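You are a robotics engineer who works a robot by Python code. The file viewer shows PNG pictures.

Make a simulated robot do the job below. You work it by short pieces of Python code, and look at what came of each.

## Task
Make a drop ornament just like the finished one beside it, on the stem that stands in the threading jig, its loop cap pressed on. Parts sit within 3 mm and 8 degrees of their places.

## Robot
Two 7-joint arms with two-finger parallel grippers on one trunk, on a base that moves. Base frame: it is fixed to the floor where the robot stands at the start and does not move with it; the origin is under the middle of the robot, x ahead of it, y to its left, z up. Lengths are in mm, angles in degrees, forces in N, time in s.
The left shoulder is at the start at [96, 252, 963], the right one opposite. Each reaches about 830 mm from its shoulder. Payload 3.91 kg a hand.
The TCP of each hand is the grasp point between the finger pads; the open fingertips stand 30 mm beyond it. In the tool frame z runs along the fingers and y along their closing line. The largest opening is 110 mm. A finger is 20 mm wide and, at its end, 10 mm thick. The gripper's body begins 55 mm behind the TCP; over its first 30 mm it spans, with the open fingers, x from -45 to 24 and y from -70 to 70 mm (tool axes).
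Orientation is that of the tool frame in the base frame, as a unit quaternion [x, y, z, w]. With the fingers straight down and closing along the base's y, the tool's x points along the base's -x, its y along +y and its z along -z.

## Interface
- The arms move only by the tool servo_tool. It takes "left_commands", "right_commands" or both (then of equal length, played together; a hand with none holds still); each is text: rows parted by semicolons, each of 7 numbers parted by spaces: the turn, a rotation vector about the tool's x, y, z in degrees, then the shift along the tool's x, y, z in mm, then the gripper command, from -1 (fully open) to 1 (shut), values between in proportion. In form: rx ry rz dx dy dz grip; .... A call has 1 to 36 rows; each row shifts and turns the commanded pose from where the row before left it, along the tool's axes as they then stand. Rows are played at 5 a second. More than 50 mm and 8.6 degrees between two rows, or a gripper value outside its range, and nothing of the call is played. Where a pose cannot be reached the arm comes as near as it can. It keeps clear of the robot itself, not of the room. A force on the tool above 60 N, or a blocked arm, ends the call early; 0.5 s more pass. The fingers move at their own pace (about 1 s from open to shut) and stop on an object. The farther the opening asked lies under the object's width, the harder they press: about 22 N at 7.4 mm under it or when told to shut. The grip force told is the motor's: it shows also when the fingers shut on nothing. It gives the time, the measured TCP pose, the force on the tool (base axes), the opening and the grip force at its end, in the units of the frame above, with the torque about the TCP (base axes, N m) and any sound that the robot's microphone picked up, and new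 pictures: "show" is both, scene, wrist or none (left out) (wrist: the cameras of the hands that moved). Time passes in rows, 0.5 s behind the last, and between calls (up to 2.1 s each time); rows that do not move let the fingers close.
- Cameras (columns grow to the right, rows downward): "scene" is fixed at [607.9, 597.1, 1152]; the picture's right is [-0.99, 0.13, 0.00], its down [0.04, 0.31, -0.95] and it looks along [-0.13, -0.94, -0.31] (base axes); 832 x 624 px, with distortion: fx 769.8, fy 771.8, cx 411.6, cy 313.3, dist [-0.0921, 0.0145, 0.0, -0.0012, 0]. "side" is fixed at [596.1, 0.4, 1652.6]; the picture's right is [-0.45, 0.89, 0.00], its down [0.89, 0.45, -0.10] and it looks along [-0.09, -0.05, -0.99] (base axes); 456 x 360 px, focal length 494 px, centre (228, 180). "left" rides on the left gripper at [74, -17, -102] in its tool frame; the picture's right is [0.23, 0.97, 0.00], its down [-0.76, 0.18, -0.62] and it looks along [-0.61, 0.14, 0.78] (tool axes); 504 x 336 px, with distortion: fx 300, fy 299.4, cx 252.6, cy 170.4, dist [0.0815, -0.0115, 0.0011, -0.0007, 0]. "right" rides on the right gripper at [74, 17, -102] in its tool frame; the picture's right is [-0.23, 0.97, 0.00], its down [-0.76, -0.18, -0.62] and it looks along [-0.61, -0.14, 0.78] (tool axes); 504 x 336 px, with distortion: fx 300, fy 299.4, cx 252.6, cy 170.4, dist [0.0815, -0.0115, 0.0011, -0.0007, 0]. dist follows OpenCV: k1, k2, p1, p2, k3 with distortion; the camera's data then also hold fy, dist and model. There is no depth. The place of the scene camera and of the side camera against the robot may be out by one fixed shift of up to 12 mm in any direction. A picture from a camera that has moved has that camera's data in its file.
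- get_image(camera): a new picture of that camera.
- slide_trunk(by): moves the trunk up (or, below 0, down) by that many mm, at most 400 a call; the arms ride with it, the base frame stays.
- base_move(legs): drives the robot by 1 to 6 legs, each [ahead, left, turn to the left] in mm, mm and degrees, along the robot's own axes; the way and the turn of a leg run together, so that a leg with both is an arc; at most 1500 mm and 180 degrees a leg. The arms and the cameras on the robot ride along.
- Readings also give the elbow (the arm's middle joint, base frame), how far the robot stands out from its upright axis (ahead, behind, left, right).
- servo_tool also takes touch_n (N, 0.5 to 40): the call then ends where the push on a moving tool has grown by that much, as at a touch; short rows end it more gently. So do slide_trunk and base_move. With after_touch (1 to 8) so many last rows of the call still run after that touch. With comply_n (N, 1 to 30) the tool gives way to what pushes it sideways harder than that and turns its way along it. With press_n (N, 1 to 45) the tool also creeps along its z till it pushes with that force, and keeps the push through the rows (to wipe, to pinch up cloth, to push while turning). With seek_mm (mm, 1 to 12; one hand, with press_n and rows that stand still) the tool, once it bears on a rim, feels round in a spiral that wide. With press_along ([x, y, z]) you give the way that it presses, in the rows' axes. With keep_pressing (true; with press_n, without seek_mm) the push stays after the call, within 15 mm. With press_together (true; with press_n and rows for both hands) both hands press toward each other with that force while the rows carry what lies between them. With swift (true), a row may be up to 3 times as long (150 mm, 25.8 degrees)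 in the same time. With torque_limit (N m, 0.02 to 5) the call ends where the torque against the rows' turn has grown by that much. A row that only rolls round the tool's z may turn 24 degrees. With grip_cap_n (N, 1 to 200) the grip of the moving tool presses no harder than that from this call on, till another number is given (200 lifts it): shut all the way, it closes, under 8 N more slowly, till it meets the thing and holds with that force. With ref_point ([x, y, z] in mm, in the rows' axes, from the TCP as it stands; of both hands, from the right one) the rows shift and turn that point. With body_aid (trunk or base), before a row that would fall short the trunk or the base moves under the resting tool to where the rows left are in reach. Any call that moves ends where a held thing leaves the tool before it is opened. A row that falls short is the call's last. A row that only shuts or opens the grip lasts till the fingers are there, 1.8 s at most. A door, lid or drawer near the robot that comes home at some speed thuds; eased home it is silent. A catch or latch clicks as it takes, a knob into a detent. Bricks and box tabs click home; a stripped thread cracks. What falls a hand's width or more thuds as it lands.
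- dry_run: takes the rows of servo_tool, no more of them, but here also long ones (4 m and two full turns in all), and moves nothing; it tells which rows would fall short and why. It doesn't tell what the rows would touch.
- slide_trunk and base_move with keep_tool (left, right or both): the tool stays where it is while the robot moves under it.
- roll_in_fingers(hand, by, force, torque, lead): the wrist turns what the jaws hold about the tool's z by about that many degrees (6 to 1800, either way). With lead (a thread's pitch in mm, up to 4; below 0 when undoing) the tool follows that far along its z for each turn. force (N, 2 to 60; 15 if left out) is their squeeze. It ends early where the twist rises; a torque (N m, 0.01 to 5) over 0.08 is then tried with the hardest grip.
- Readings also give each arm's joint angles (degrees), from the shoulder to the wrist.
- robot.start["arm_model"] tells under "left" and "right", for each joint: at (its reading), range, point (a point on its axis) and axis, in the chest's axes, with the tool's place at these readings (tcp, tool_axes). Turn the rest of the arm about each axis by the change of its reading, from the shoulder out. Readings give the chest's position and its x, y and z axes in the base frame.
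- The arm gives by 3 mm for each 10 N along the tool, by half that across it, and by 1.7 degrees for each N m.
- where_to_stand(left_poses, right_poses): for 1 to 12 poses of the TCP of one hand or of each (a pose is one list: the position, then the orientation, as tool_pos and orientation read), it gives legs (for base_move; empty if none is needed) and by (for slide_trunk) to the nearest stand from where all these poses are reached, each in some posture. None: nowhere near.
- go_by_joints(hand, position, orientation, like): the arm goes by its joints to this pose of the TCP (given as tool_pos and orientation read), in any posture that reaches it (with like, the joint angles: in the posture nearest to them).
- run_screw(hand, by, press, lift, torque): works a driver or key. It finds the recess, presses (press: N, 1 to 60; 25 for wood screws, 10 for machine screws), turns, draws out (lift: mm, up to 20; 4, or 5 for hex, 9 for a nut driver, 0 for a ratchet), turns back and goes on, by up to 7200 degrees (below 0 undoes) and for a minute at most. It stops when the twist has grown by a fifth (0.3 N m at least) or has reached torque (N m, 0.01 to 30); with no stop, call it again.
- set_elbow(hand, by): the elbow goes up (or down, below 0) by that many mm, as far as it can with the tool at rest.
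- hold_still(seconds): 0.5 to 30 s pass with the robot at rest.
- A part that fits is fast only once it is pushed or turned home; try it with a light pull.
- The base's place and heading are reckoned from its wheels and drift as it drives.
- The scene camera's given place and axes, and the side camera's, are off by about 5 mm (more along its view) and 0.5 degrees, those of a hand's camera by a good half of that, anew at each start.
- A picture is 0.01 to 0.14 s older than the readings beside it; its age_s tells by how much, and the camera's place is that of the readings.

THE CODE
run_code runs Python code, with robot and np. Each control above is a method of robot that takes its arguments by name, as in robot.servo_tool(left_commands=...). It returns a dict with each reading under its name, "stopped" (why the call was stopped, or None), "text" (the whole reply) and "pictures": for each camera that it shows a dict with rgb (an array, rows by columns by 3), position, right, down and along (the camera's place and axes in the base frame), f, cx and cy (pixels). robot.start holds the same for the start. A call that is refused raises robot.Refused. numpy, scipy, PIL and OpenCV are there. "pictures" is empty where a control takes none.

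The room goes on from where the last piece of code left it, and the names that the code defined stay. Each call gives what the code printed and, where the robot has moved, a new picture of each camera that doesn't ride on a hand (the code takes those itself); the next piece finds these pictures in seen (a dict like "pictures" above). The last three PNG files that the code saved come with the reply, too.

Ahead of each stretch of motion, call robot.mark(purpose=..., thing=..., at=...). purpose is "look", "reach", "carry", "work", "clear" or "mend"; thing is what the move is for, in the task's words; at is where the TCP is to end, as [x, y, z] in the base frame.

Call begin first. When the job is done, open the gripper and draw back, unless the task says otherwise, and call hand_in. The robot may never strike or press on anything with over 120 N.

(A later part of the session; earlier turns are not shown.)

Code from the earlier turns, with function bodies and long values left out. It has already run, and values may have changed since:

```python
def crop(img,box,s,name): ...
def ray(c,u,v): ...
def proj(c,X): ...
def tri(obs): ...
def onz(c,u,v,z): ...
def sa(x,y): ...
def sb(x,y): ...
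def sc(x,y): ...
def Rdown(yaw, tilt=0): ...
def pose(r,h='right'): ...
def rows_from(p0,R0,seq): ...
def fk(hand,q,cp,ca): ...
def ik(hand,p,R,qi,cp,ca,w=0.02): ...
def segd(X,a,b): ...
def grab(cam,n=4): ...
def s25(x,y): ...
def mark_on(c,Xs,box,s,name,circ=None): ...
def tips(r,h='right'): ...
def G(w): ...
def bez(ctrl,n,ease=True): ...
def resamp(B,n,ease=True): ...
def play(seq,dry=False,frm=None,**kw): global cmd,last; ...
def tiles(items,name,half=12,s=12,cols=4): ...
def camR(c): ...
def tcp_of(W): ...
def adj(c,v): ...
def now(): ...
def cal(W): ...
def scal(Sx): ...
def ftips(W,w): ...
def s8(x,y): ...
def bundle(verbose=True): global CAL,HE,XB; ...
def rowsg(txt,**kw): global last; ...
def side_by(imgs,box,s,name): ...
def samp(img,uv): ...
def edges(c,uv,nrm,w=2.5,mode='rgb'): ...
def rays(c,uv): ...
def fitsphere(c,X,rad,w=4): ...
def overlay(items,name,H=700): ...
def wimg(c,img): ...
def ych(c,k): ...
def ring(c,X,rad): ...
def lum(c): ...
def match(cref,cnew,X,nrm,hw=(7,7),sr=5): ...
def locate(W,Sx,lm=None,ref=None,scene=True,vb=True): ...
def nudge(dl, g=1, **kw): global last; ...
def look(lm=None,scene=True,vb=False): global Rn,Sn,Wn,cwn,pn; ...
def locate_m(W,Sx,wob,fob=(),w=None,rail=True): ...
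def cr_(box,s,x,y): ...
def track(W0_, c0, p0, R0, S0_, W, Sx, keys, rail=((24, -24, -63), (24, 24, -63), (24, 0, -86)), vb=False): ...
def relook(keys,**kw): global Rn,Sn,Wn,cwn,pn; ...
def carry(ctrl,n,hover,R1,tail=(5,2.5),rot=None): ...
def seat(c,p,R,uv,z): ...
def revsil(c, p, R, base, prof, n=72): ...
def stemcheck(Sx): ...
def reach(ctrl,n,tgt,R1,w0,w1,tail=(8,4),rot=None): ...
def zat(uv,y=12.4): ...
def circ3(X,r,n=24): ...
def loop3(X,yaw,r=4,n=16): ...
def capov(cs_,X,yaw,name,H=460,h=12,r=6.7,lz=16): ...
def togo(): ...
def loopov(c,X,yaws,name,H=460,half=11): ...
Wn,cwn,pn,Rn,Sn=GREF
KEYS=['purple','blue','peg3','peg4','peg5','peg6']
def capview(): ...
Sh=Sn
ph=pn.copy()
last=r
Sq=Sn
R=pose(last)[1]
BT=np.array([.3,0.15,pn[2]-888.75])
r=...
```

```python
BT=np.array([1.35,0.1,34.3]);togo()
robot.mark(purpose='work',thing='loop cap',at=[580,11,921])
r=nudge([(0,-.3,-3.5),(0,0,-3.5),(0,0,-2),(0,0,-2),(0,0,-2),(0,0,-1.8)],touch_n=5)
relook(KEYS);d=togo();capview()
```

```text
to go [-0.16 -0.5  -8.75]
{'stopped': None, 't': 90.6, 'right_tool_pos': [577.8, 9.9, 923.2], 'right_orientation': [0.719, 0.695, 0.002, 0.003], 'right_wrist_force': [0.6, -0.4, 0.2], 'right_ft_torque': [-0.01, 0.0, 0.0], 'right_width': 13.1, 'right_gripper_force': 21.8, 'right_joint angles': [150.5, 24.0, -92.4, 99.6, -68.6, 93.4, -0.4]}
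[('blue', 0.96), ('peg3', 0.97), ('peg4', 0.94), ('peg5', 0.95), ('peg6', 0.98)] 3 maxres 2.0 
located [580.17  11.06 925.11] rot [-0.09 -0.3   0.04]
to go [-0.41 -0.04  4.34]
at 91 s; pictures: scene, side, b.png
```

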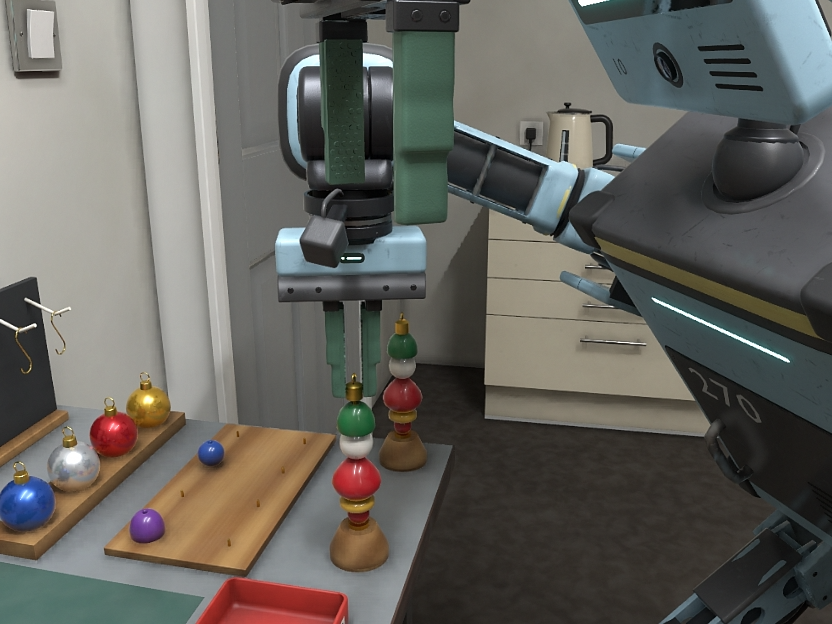

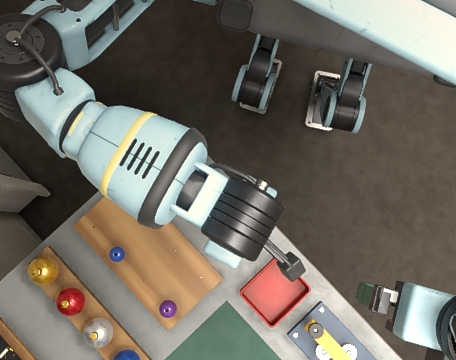

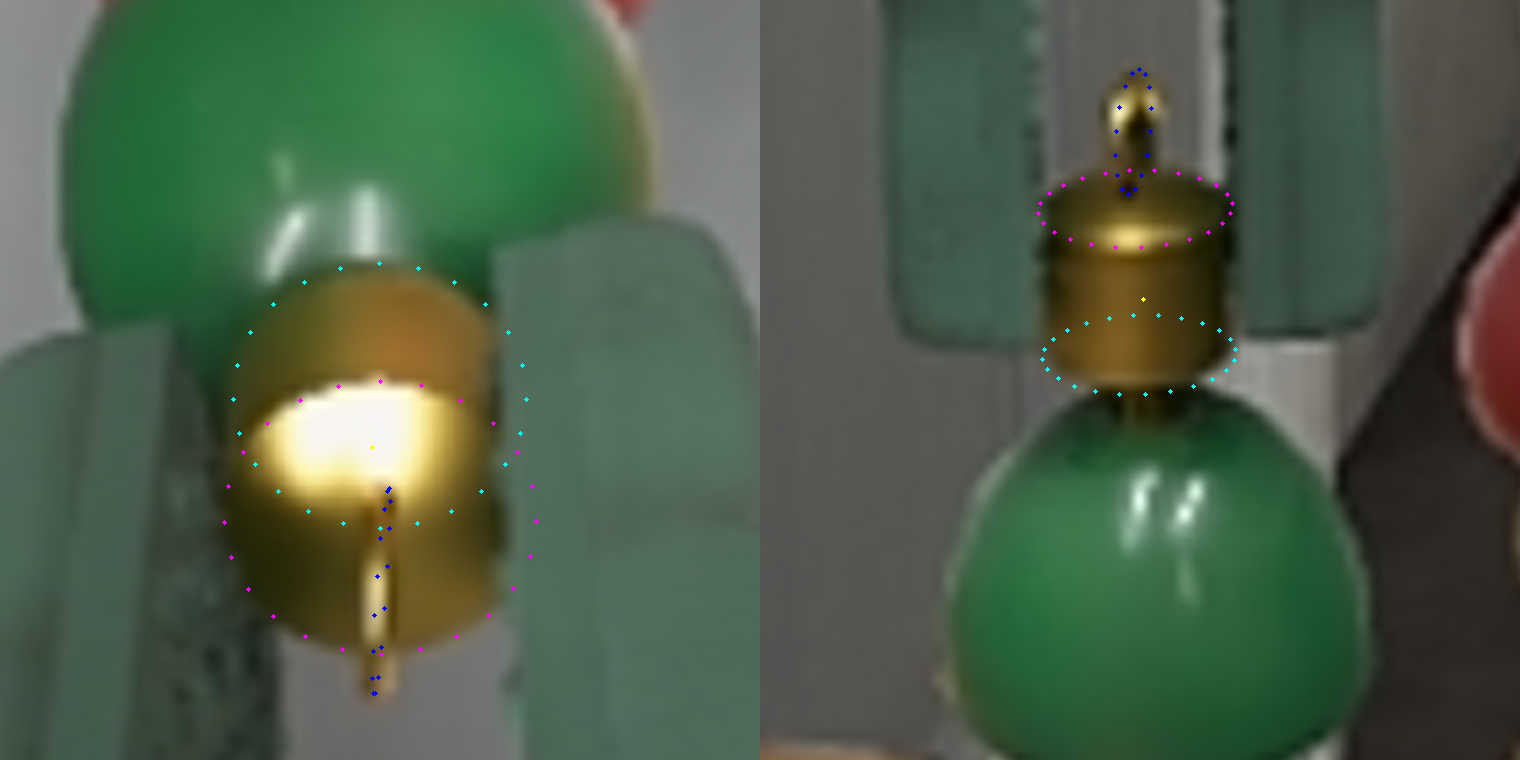

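```python
Wb=Wn;Sb=Sn
r=nudge([(0,0,-2)]+[(0,0,0)]*6,press_n=20)
relook(KEYS);d=togo();capview()
for nm,z in[('cap',896),('green',872),('foot',776)]:
    X=np.array([580,12,z]);m=match(scal(Sh),scal(Sn),X,np.array([0,1.,0]),hw=(6,9),sr=7);print(nm,m and (m[0]-proj(CAL['S'],X),m[1]))
side_by([Sh,Sb,Sn],(330,370,382,440),9,'a.png')
```

```text
{'stopped': None, 't': 92.3, 'right_tool_pos': [578.4, 12.6, 914.9], 'right_orientation': [0.719, 0.695, 0.004, 0.002], 'right_wrist_force': [0.3, -0.3, 20.3], 'right_mean force': [-0.02, -0.27, 14.44], 'right_ft_torque': [0.0, 0.06, -0.03], 'right_width': 13.2, 'right_gripper_force': 22.2, 'right_joint angles': [149.5, 24.3, -92.6, 100.5, -69.8, 92.4, 0.2], 'heard': 'snap'}
[('blue', 0.97), ('peg3', 0.97), ('peg4', 0.98), ('peg5', 0.96), ('peg6', 0.98)] 3 maxres 0.7 
located [579.44  11.32 915.81] rot [ 0.21 -0.65 -0.03]
to go [ 0.11 -0.49 13.63]
cap (array([-0.93,  0.22]), 0.8823406100273132)
green (array([-0.94,  0.48]), 0.9876591563224792)
foot (array([0.06, 0.09]), 0.9850874543190002)
at 92 s; pictures: scene, side, b.png, a.png
```

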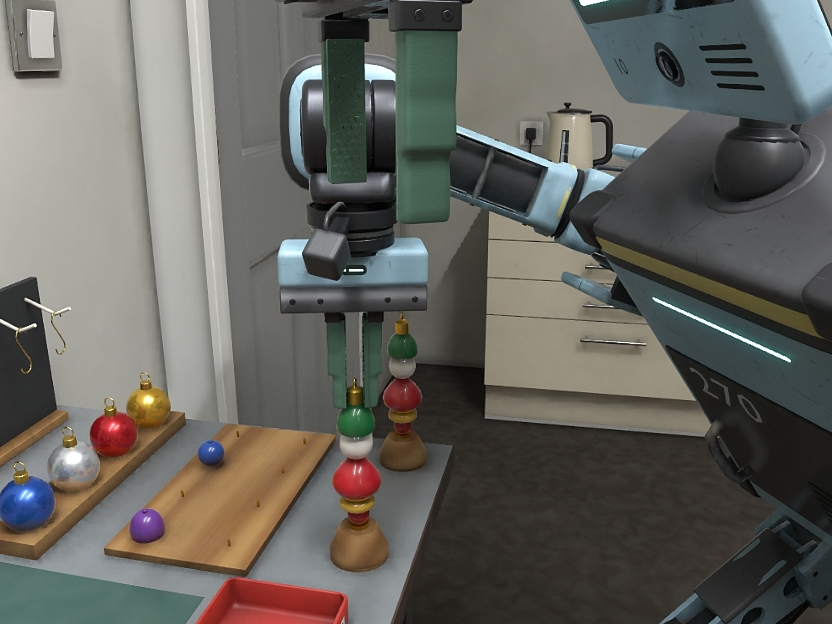

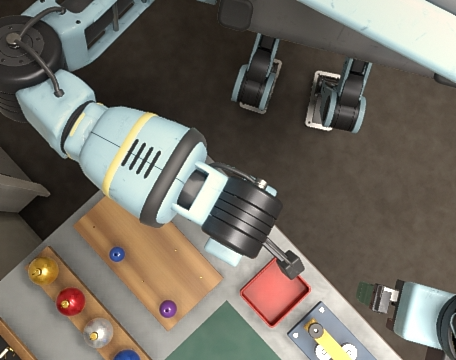

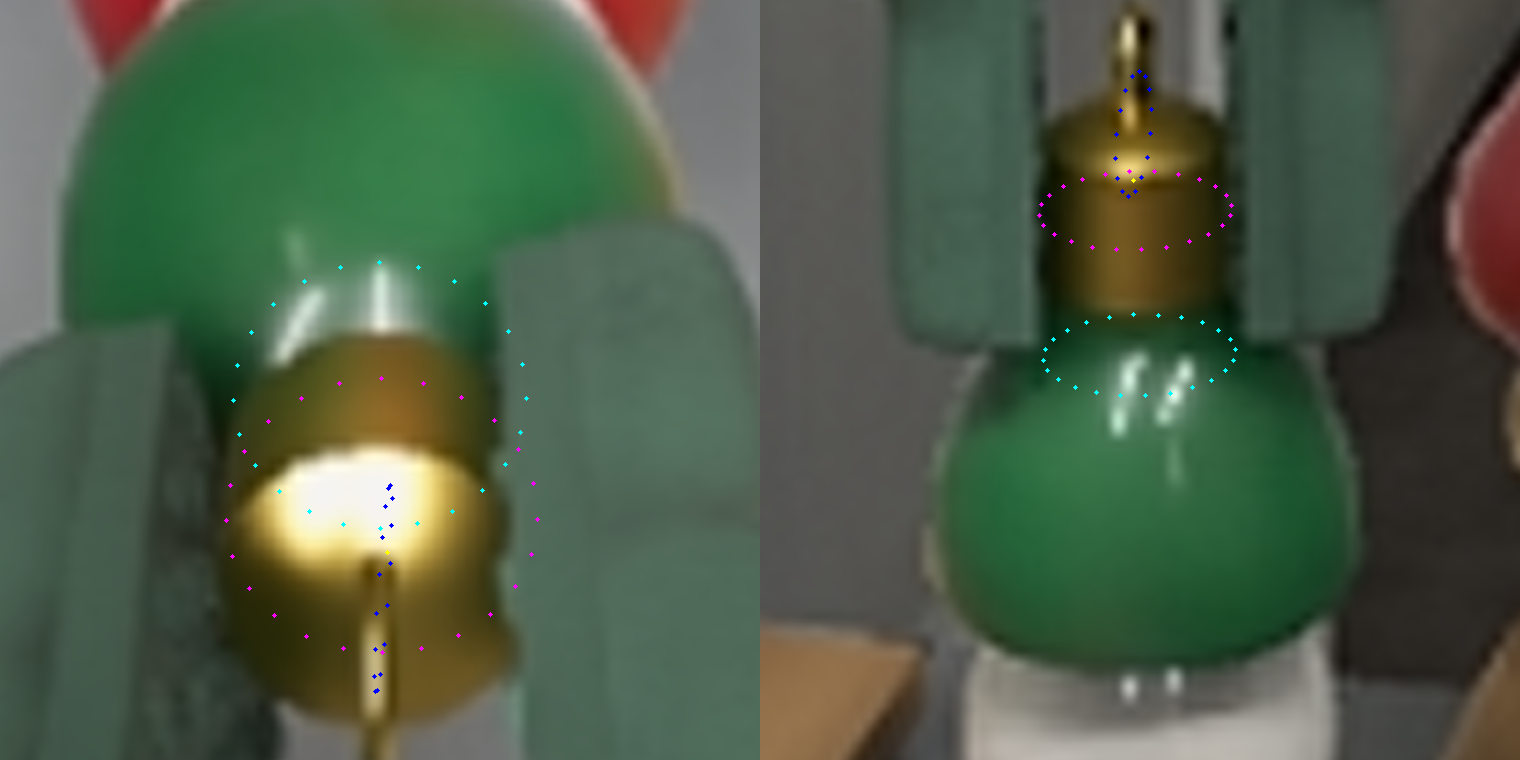

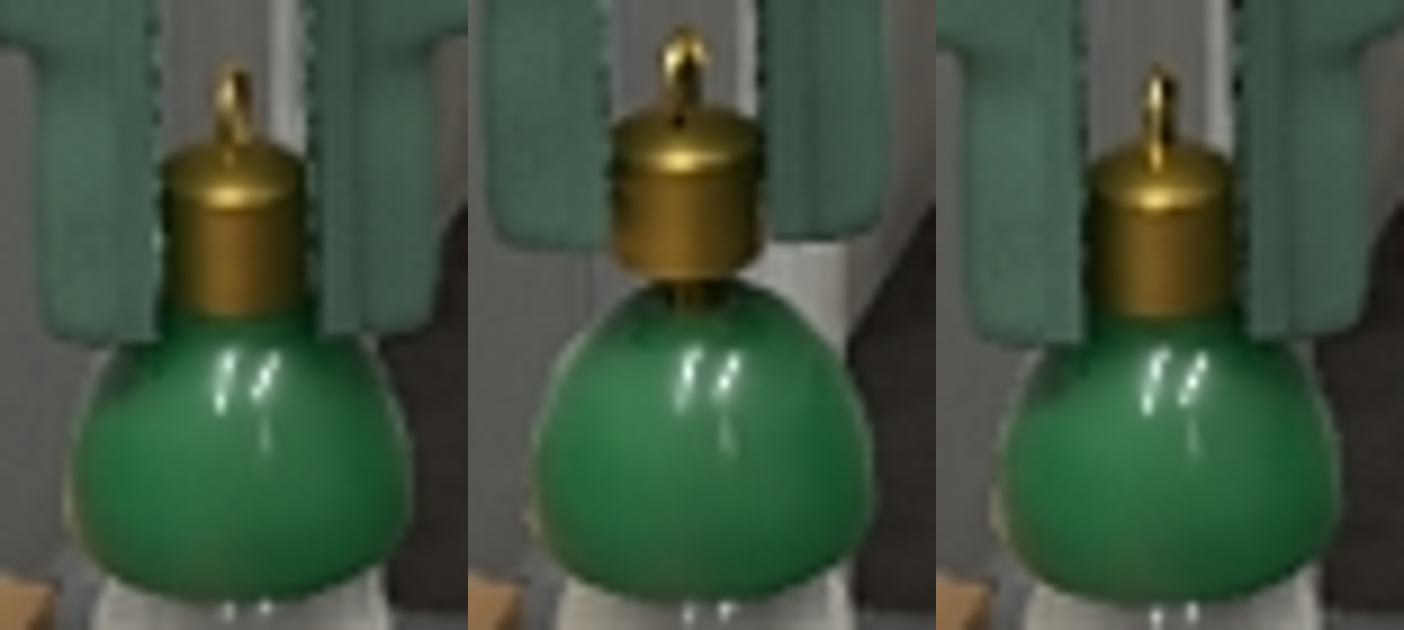

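```python
Sh2=Sn;ph2=pn.copy()
def cmpz(ref):
    for nm,z in[('cap',896),('green',872),('onion',812),('foot',776)]:
        X=np.array([580,12,z]);m=match(scal(ref),scal(Sn),X,np.array([0,1.,0]),hw=(6,9),sr=7);print(nm,m and (m[0]-proj(CAL['S'],X),round(m[1],2)))
r=nudge([(0,0,4),(0,0,4),(0,0,2),(0,0,1.1)]+[(0,0,0)]*2)
relook(KEYS);print(pn-ph2);cmpz(Sh2)
side_by([Sh2,Sn],(320,365,395,545),6,'a.png')
```

```text
{'stopped': None, 't': 93.5, 'right_tool_pos': [578.8, 12.6, 915.4], 'right_orientation': [0.718, 0.696, 0.001, 0.002], 'right_wrist_force': [-0.3, 0.7, 0.1], 'right_mean force': [0.52, 0.19, 0.49], 'right_ft_torque': [-0.01, -0.01, 0.01], 'right_width': 13.2, 'right_gripper_force': 22.4, 'right_joint angles': [149.5, 24.1, -92.5, 100.3, -69.6, 92.9, 0.1], 'heard': 'pop'}
[('blue', 0.99), ('peg3', 0.97), ('peg4', 0.97), ('peg5', 0.97), ('peg6', 0.99)] 3 maxres 0.8 
located [580.    11.33 916.09] rot [-0.08 -0.36 -0.03]
[0.56 0.01 0.28]
cap (array([-0.73, -0.19]), 0.86)
green (array([-0.7,  0.3]), 0.93)
onion (array([-0.3 , -0.26]), 0.99)
foot (array([-0.13, -0.14]), 0.98)
at 94 s; pictures: scene, side, a.png
```

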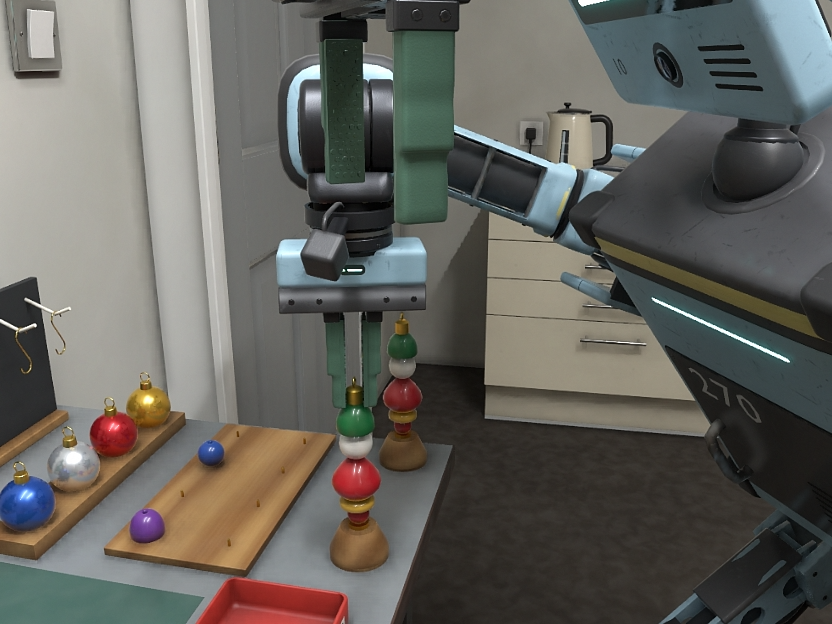

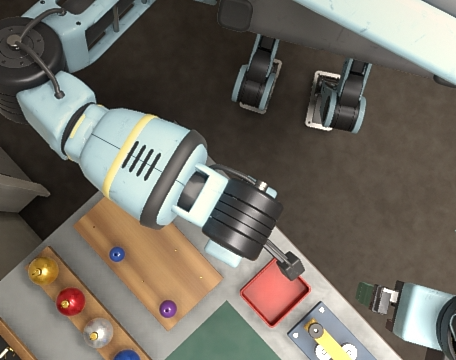

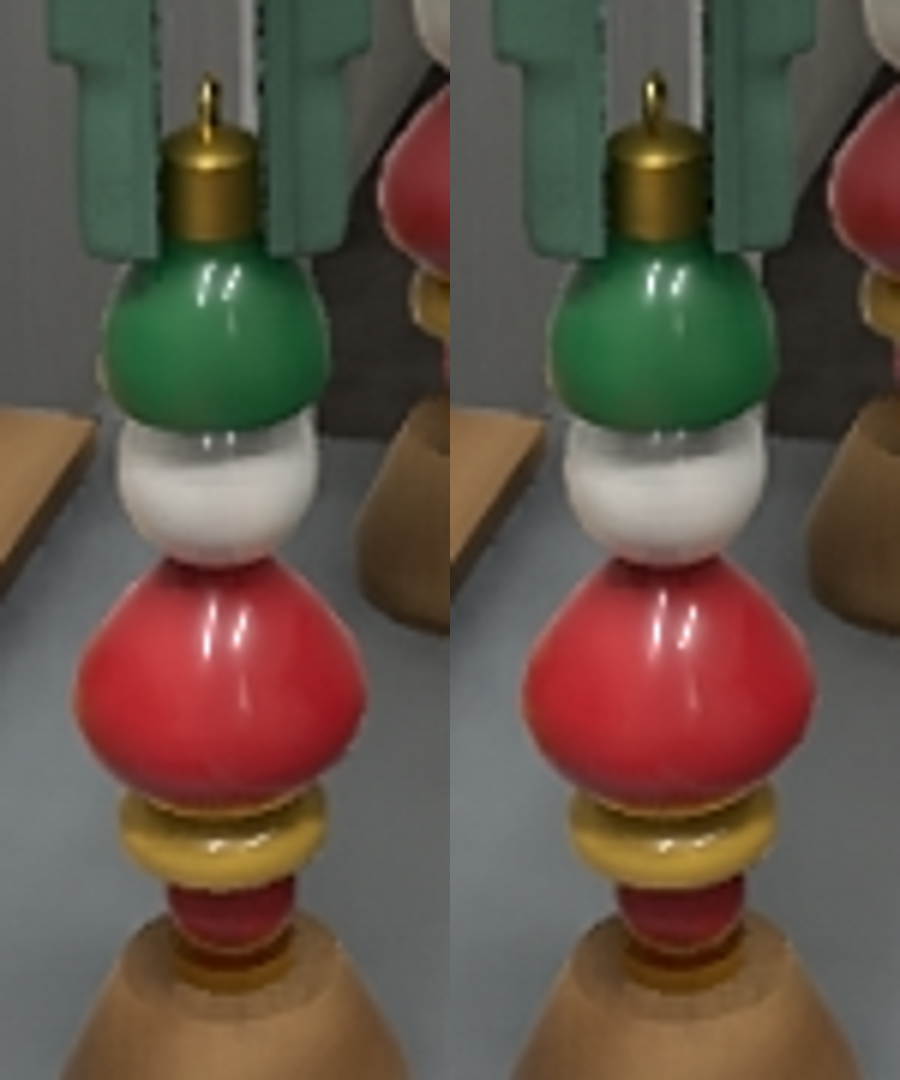

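```python
robot.mark(purpose='mend',thing='loop cap',at=[580,12,935])
R=pose(last)[1]
r=rowsg('0 0 0 0 0 0 %.3f; 0 0 0 %.3f %.3f %.3f %.3f'%(G(22),*R.inv().apply([-.1,.5,4.6]),G(22)))
relook(KEYS);cmpz(Sh2);So=Sn
BT=np.array([.5,0.1,pn[2]-887.2]);togo();capview()
side_by([Sh2,Sn],(330,370,382,440),9,'a.png')
```

```text
{'stopped': None, 't': 94.5, 'right_tool_pos': [577.6, 13.0, 920.1], 'right_orientation': [0.718, 0.696, 0.001, 0.002], 'right_wrist_force': [0.0, 0.0, -0.1], 'right_ft_torque': [-0.02, 0.01, 0.02], 'right_width': 22.2, 'right_gripper_force': 0.0, 'right_joint angles': [149.8, 23.9, -92.2, 99.8, -69.2, 93.3, 0.0], 'right_elbow': [537.2, -293.3, 1082.1], "right joints allow a turn about the tool's z of": [180.0, -170.0], 'robot x, y, heading': [86.1, -21.6, 12.1], 'chest position': [162.9, -5.4, 975.1]}
[('blue', 0.97), ('peg3', 0.98), ('peg4', 0.96), ('peg5', 0.98), ('peg6', 0.99)] 3 maxres 0.9 
located [579.93  12.54 920.98] rot [-0.13 -0.3   0.01]
cap (array([-1.04, -1.36]), 0.8)
green (array([ 0.18, -0.05]), 0.94)
onion (array([ 0.02, -0.11]), 1.0)
foot (array([-0.08, -0.17]), 0.98)
to go [-0.14 -0.65  7.95]
at 95 s; pictures: scene, side, b.png, a.png
```

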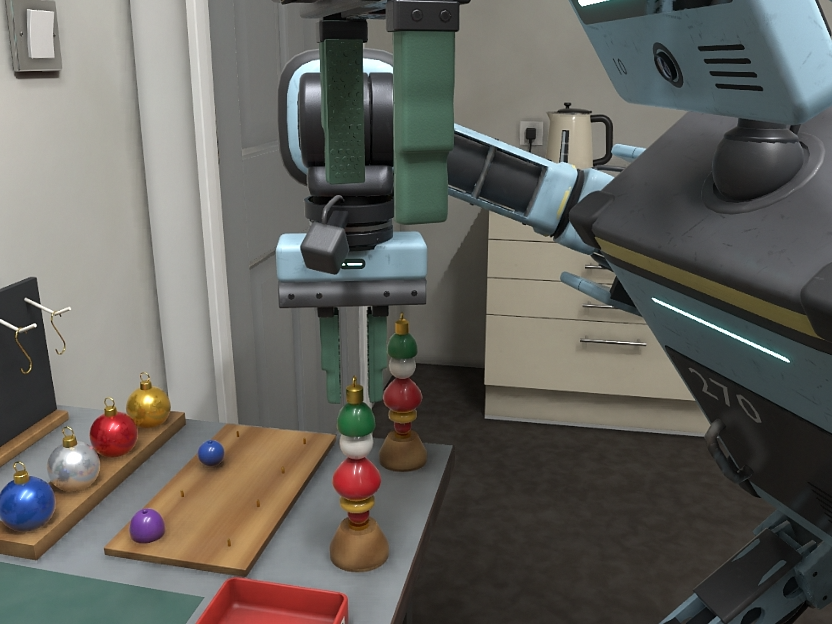

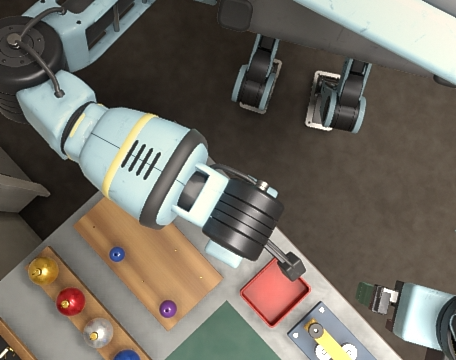

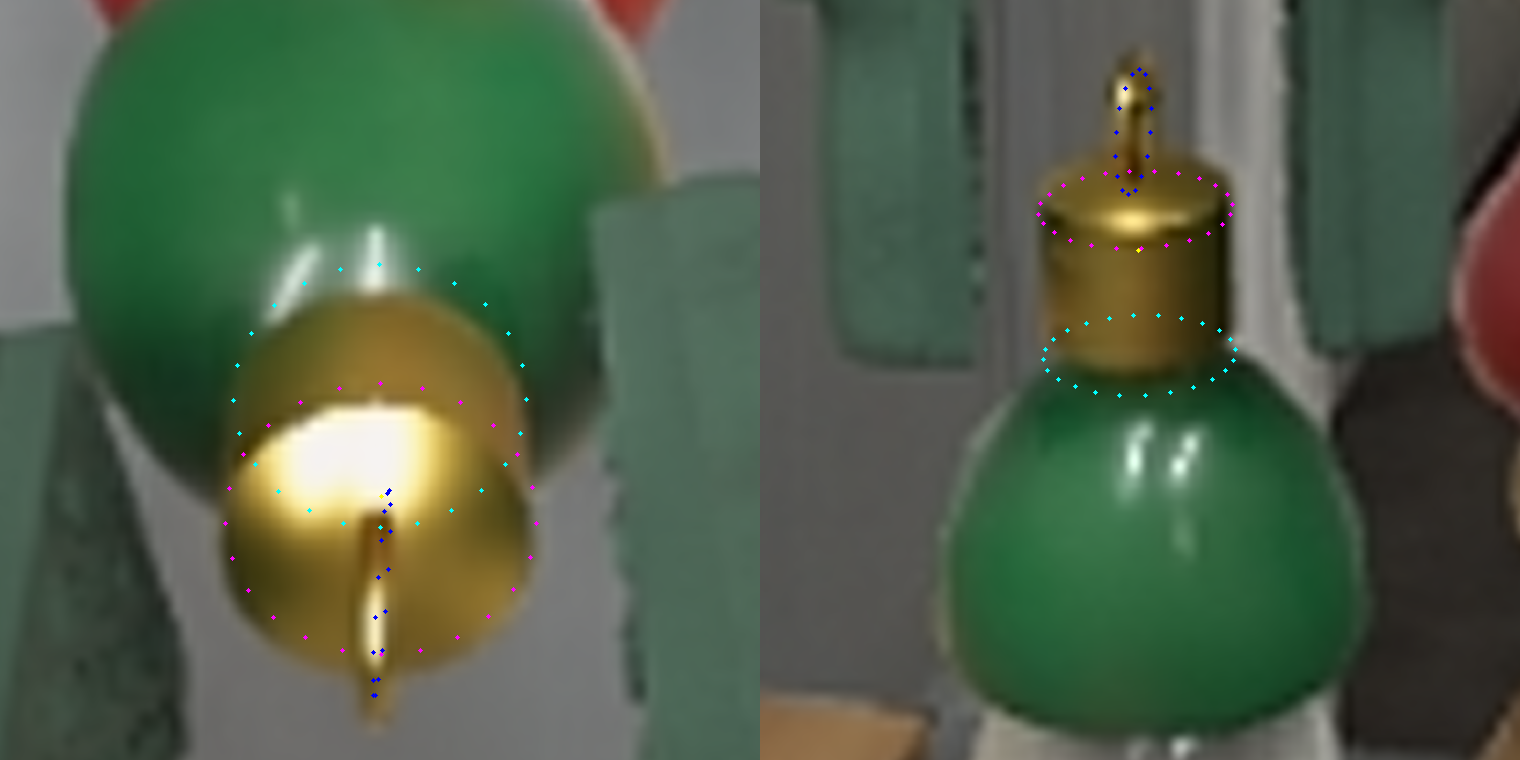

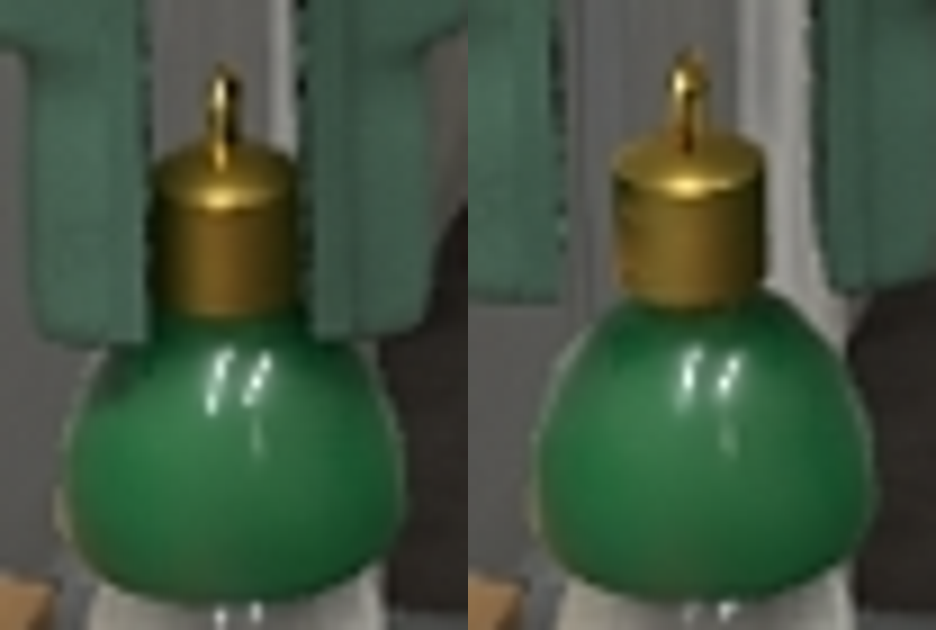

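```python
R=pose(last)[1]
r=rowsg('0 0 0 %.3f %.3f %.3f %.3f; 0 0 0 0 0 0 %.3f; 0 0 0 0 0 0 1'%(*R.inv().apply([0,-.2,1.3]),G(22),G(22)))
relook(KEYS)
BT=np.array([.2,0.1,pn[2]-888.7]);print(BT)
if 12<r['right_width']<14.5:
    r=nudge([(0,0,4),(0,0,8),(0,0,6)])
    relook(KEYS);togo();stemcheck(Sn)
capview()
```

```text
{'stopped': None, 't': 95.4, 'right_tool_pos': [578.4, 11.3, 920.3], 'right_orientation': [0.718, 0.696, 0.001, 0.002], 'right_wrist_force': [0.7, 1.3, -0.7], 'right_mean force': [0.02, 0.31, 0.05], 'right_ft_torque': [0.03, 0.02, 0.01], 'right_width': 13.2, 'right_gripper_force': 21.7, 'right_joint angles': [149.9, 24.0, -92.1, 99.8, -69.1, 93.5, -0.1], 'right_elbow': [538.2, -293.2, 1083.1], "right joints allow a turn about the tool's z of": [180.0, -170.0], 'robot x, y, heading': [86.1, -21.6, 12.1], 'chest position': [162.9, -5.5, 975.1]}
[('blue', 0.97), ('peg3', 0.97), ('peg4', 0.97), ('peg5', 0.98), ('peg6', 0.98)] 3 maxres 0.6 
located [579.82  11.27 921.94] rot [-0.07 -0.34  0.02]
[ 0.2   0.1  33.24]
{'stopped': None, 't': 96.5, 'right_tool_pos': [577.9, 12.2, 939.9], 'right_orientation': [0.718, 0.696, 0.001, 0.002], 'right_wrist_force': [0.4, 1.0, 0.7], 'right_ft_torque': [0.02, 0.0, 0.04], 'right_width': 13.2, 'right_gripper_force': 22.2, 'right_joint angles': [151.3, 23.5, -90.8, 98.2, -67.6, 95.4, -0.7]}
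[('blue', 0.98), ('peg3', 0.91), ('peg4', 0.98), ('peg5', 0.97), ('peg6', 0.97)] 3 maxres 0.9 
located [579.51  11.54 941.03] rot [-0.03 -0.35  0.04]
to go [  0.27   0.58 -12.65]
stem tip shift px [-0.33 -0.12] 0.9128180742263794
at 96 s; pictures: scene, side, b.png
```

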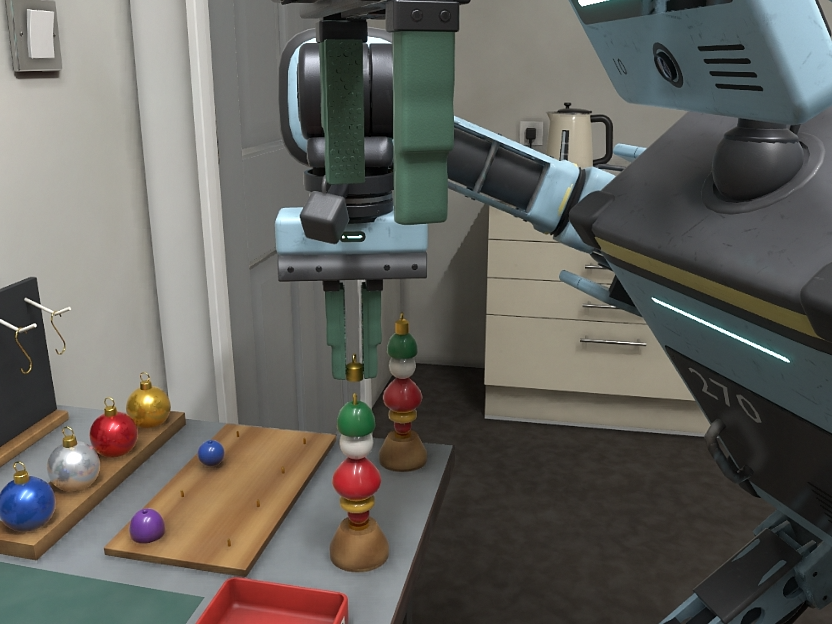

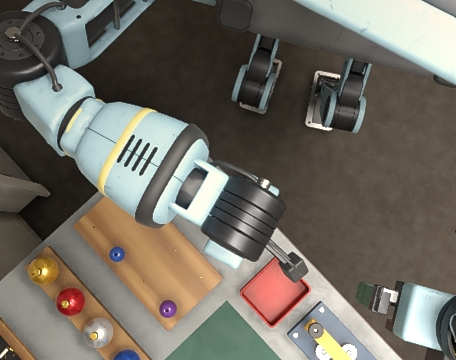

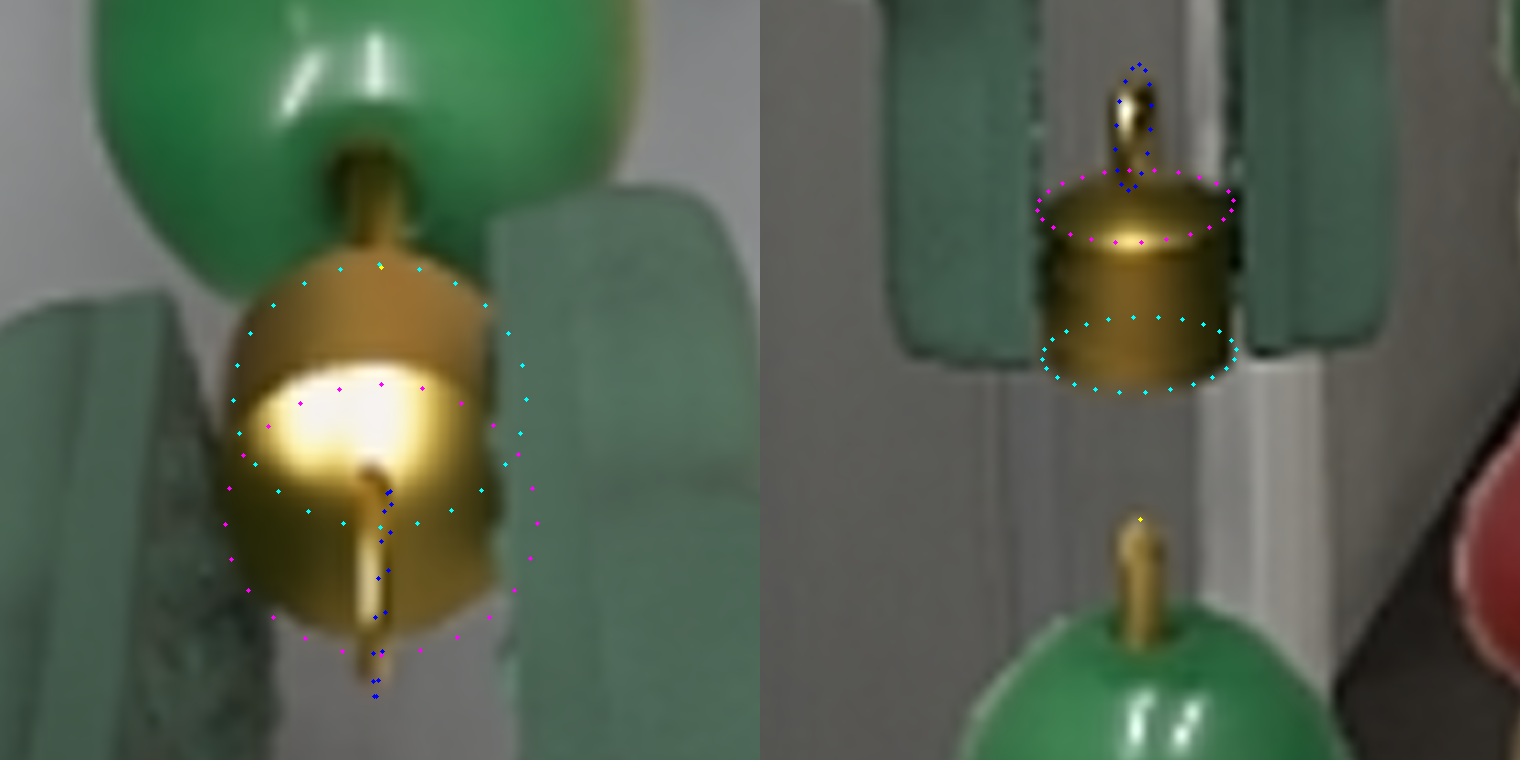

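```python
BT=np.array([1.3,0,33.4]);togo()
robot.mark(purpose='work',thing='loop cap',at=[580,11,920.5])
r=nudge([(.25,-.3,-5),(0,0,-5.5),(0,0,-2.5),(0,0,-2),(0,0,-2),(0,0,-1.8)],touch_n=5)
relook(KEYS);d=togo();Sb=Sn
if d[2]>3.5:
    r=nudge([(d[0]*.5,d[1]*.5,-max(0,6.4-d[2]))]+[(0,0,0)]*4,press_n=10)
    relook(KEYS);d=togo();cmpz(Sh2)
capview()
side_by([Sh2,Sb,Sn],(330,370,382,440),9,'a.png')
```

```text
to go [  0.34  -0.52 -12.49]
{'stopped': None, 't': 98.0, 'right_tool_pos': [579.3, 10.8, 921.8], 'right_orientation': [0.718, 0.696, 0.001, 0.002], 'right_wrist_force': [-0.6, 0.1, -0.4], 'right_ft_torque': [0.01, 0.01, 0.01], 'right_width': 13.2, 'right_gripper_force': 22.3, 'right_joint angles': [149.5, 24.1, -91.7, 99.7, -69.4, 93.8, -0.2]}
[('blue', 0.97), ('peg3', 0.9), ('peg4', 0.98), ('peg5', 0.96), ('peg6', 0.99)] 3 maxres 1.0 
located [580.93  10.77 922.33] rot [-0.11 -0.32  0.08]
to go [-1.07  0.3   6.22]
{'stopped': None, 't': 99.2, 'right_tool_pos': [578.2, 12.9, 919.6], 'right_orientation': [0.719, 0.695, 0.003, 0.003], 'right_wrist_force': [0.4, -0.3, 10.6], 'right_mean force': [0.0, -0.67, 9.22], 'right_ft_torque': [-0.02, 0.01, 0.0], 'right_width': 13.2, 'right_gripper_force': 21.4, 'right_joint angles': [149.3, 24.1, -91.6, 100.1, -69.7, 93.5, 0.2], 'heard': 'snap'}
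[('blue', 0.98), ('peg3', 0.94), ('peg4', 0.97), ('peg5', 0.97), ('peg6', 0.99)] 3 maxres 0.7 
located [579.59  11.47 920.65] rot [ 0.08 -0.5  -0.01]
to go [ 0.16 -0.52  7.89]
cap (array([-0.28,  0.09]), 0.87)
green (array([0.28, 0.29]), 0.93)
onion (array([0.04, 0.1 ]), 1.0)
foot (array([-0.01,  0.  ]), 1.0)
at 99 s; pictures: scene, side, b.png, a.png
```

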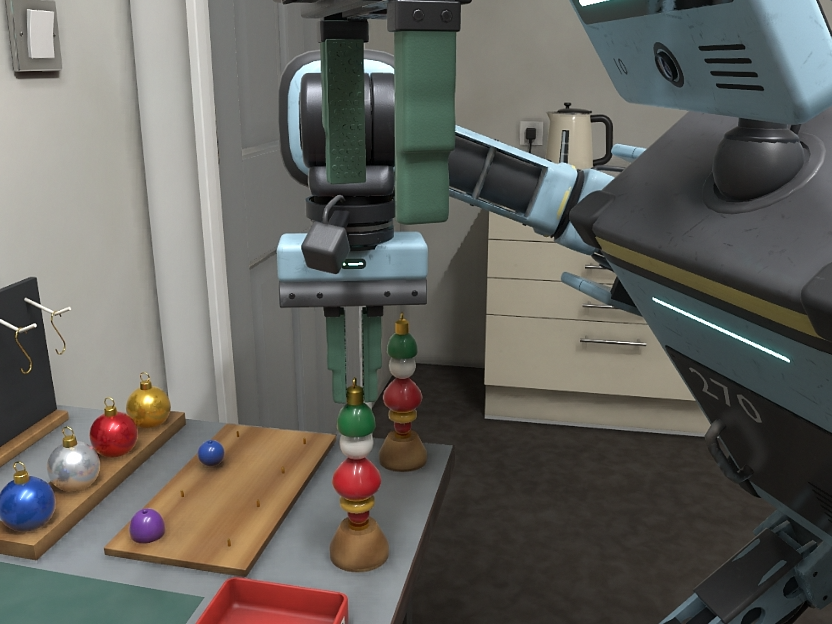

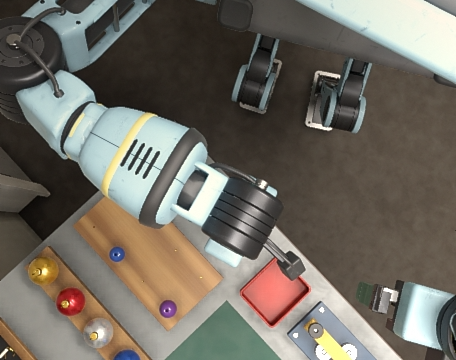

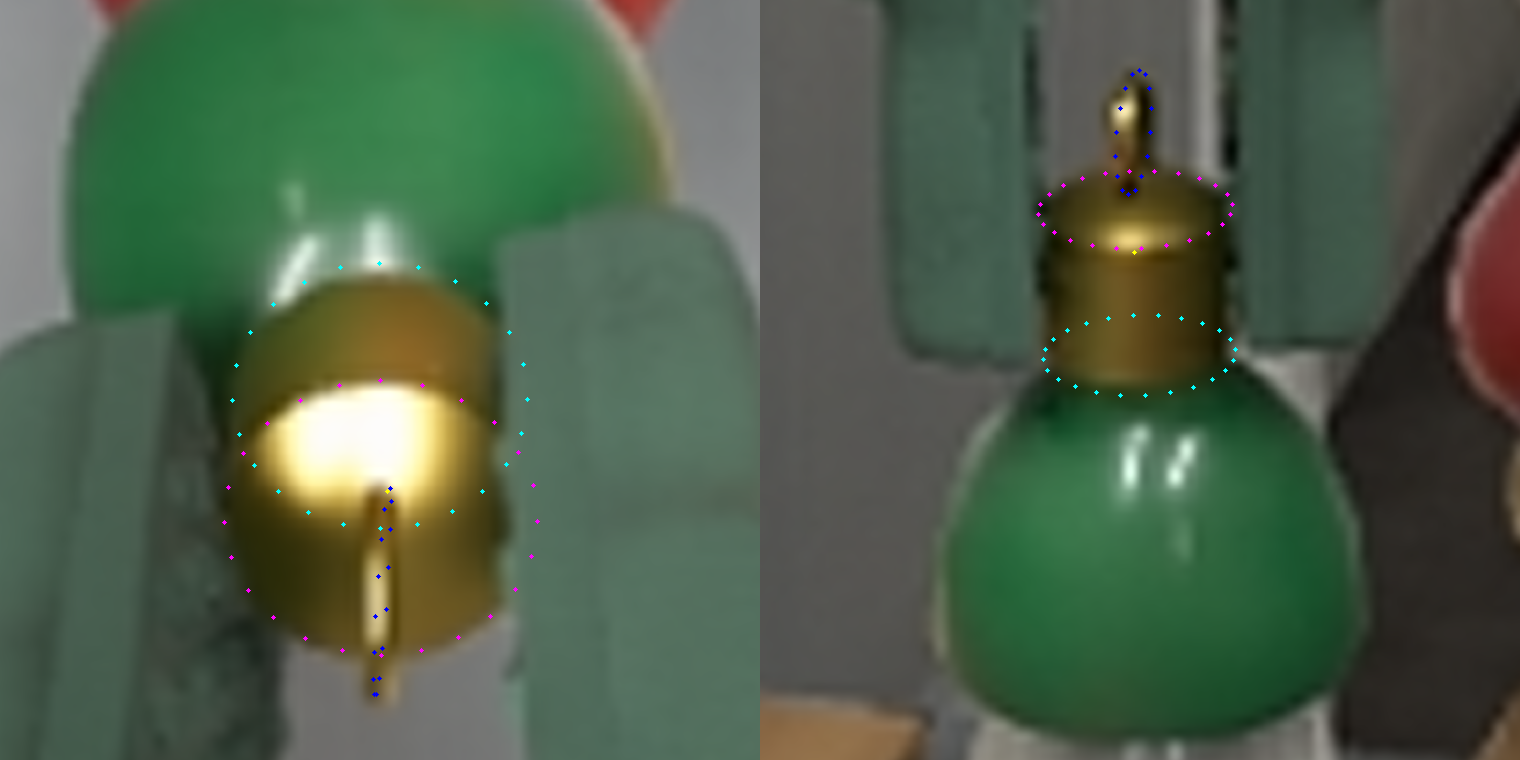

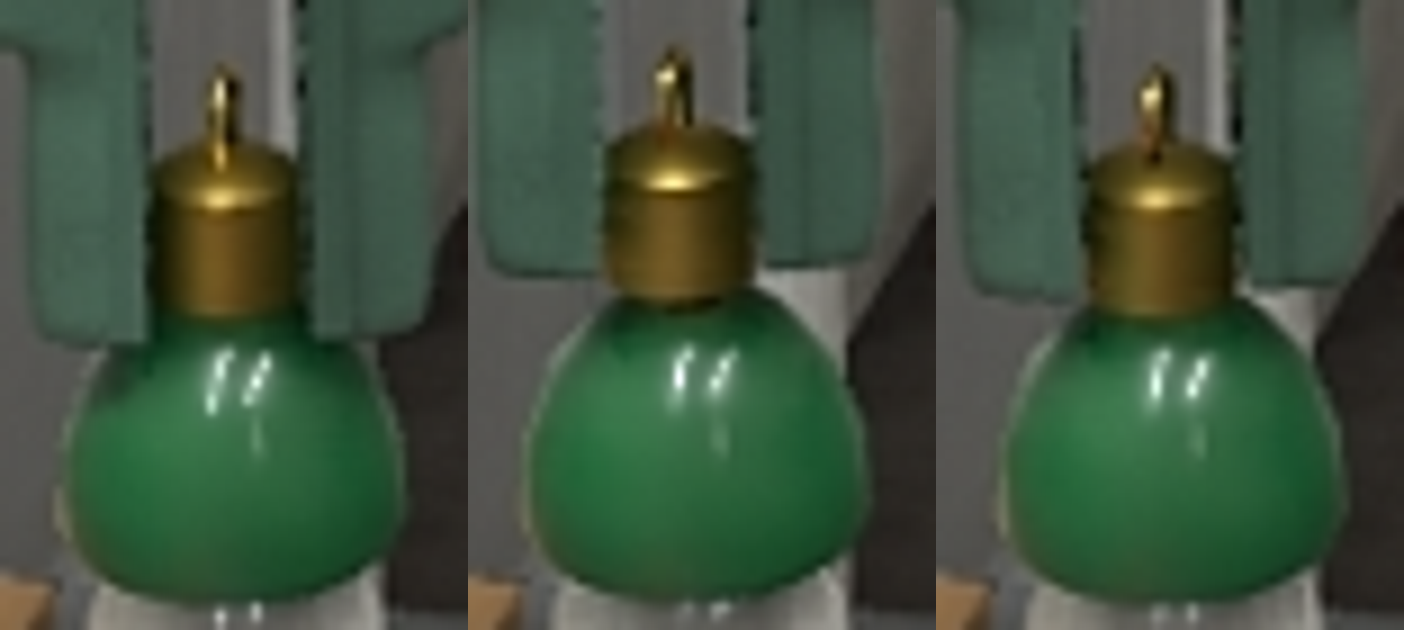

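```python
Sh3=Sn;ph3=pn.copy()
r=nudge([(0,0,2.5),(0,0,2.5),(0,0,1.5)]+[(0,0,0)]*2)
relook(KEYS);print(pn-ph3);cmpz(Sh3)
side_by([Sh3,Sn],(320,365,395,545),6,'a.png')
```

```text
{'stopped': None, 't': 100.3, 'right_tool_pos': [579.2, 9.8, 921.0], 'right_orientation': [0.719, 0.695, 0.002, 0.001], 'right_wrist_force': [-0.2, -0.1, -0.4], 'right_mean force': [-0.12, 0.5, -0.58], 'right_ft_torque': [0.03, 0.04, 0.04], 'right_width': 13.2, 'right_gripper_force': 22.5, 'right_joint angles': [149.4, 24.2, -91.4, 99.9, -69.4, 94.0, 0.0]}
[('blue', 0.99), ('peg3', 0.92), ('peg4', 0.97), ('peg5', 0.98), ('peg6', 0.99)] 3 maxres 1.1 
located [580.3   10.4  922.65] rot [-0.09 -0.26  0.04]
[ 0.71 -1.07  2.  ]
cap (array([-0.9 , -2.98]), 0.94)
green (array([-0.94, -2.48]), 0.99)
onion (array([-0.82, -1.96]), 0.99)
foot (array([-0.51, -2.18]), 0.96)
at 100 s; pictures: scene, side, a.png
```

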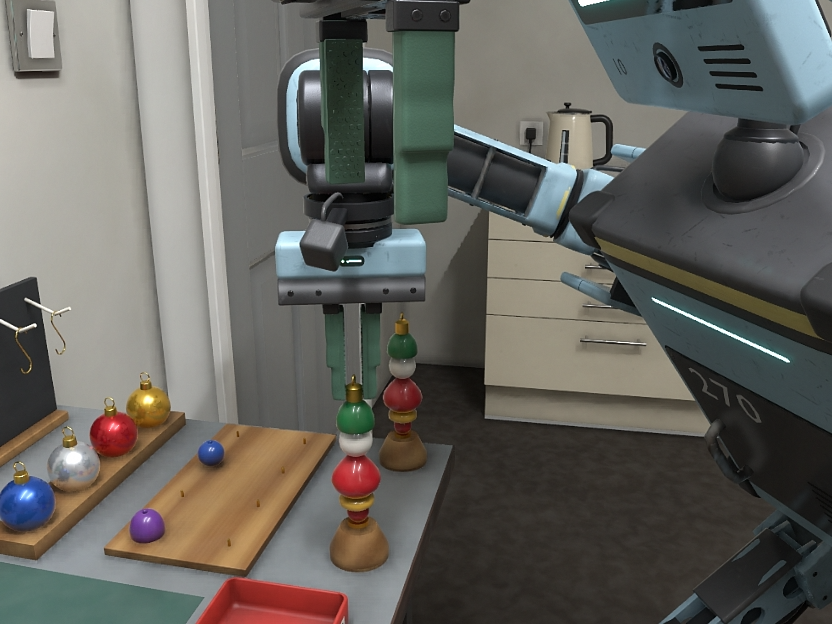

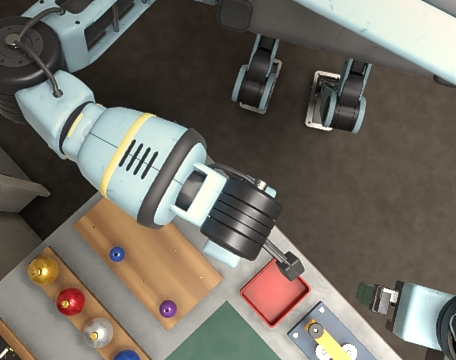

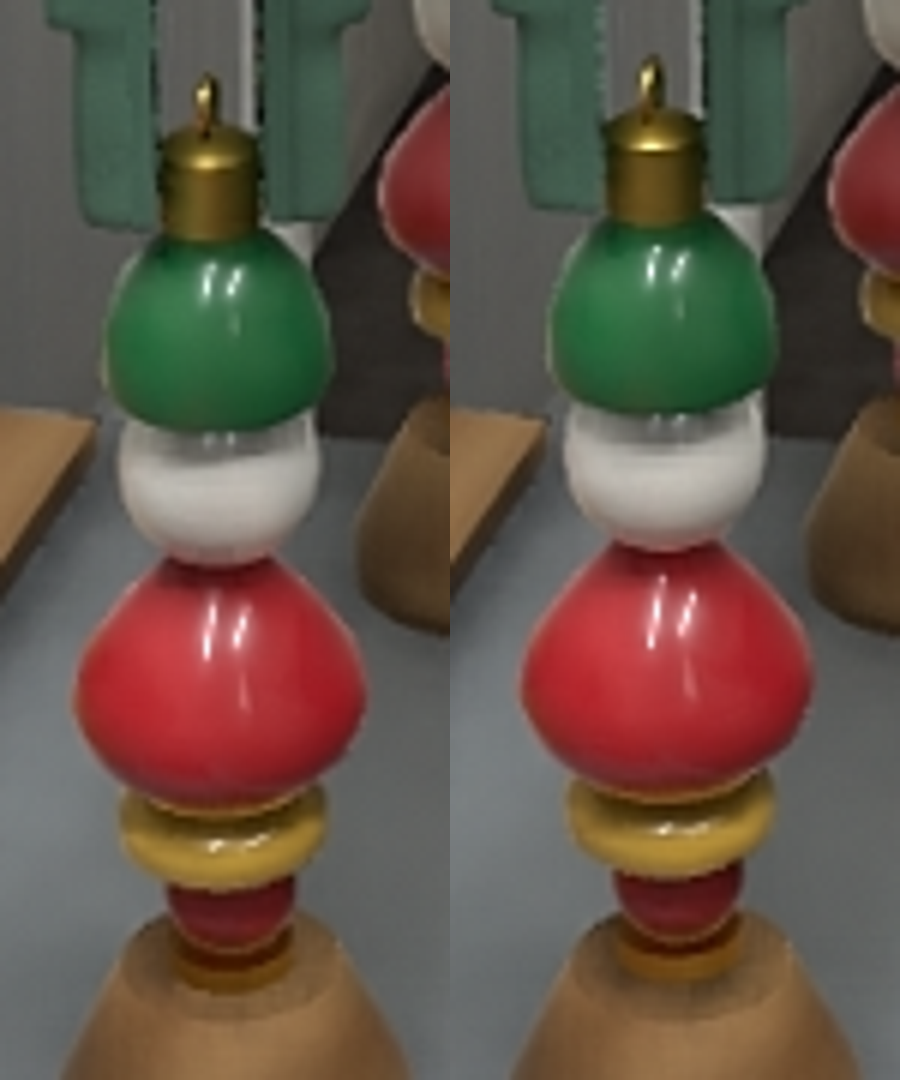

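```python
r=nudge([(-.4,.5,-1.4),(-.1,.1,-1.3),(0,0,0)])
robot.mark(purpose='clear',thing='finished drop ornament',at=[585,-25,1000])
r=nudge([(0,0,0)],g=G(50))
relook(KEYS);cmpz(Sh3);capview()
side_by([Sh3,So,Sn],(330,370,382,440),9,'a.png')
```

```text
{'stopped': None, 't': 101.1, 'right_tool_pos': [578.8, 11.5, 919.4], 'right_orientation': [0.719, 0.695, 0.002, 0.002], 'right_wrist_force': [0.5, 0.6, 1.8], 'right_ft_torque': [-0.02, -0.04, 0.0], 'right_width': 13.2, 'right_gripper_force': 21.8, 'right_joint angles': [149.3, 24.0, -91.5, 100.0, -69.6, 93.8, 0.2]}
{'stopped': None, 't': 101.9, 'right_tool_pos': [579.1, 11.4, 917.9], 'right_orientation': [0.718, 0.696, 0.001, 0.003], 'right_wrist_force': [-0.4, -0.5, 0.3], 'right_mean force': [0.1, 0.59, 0.88], 'right_ft_torque': [-0.01, 0.0, -0.01], 'right_width': 50.1, 'right_gripper_force': 0.0, 'right_joint angles': [149.2, 24.0, -91.6, 100.2, -69.7, 93.7, 0.3]}
[('blue', 0.97), ('peg3', 0.97), ('peg5', 0.97), ('peg6', 0.99)] 3 maxres 0.9 
located [579.38  11.34 919.5 ] rot [-0.09 -0.37  0.05]
cap (array([ 0.04, -0.15]), 0.81)
green (array([0.03, 0.11]), 0.99)
onion (array([0.06, 0.22]), 1.0)
foot (array([0.08, 0.05]), 0.98)
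at 102 s; pictures: scene, side, b.png, a.png
```

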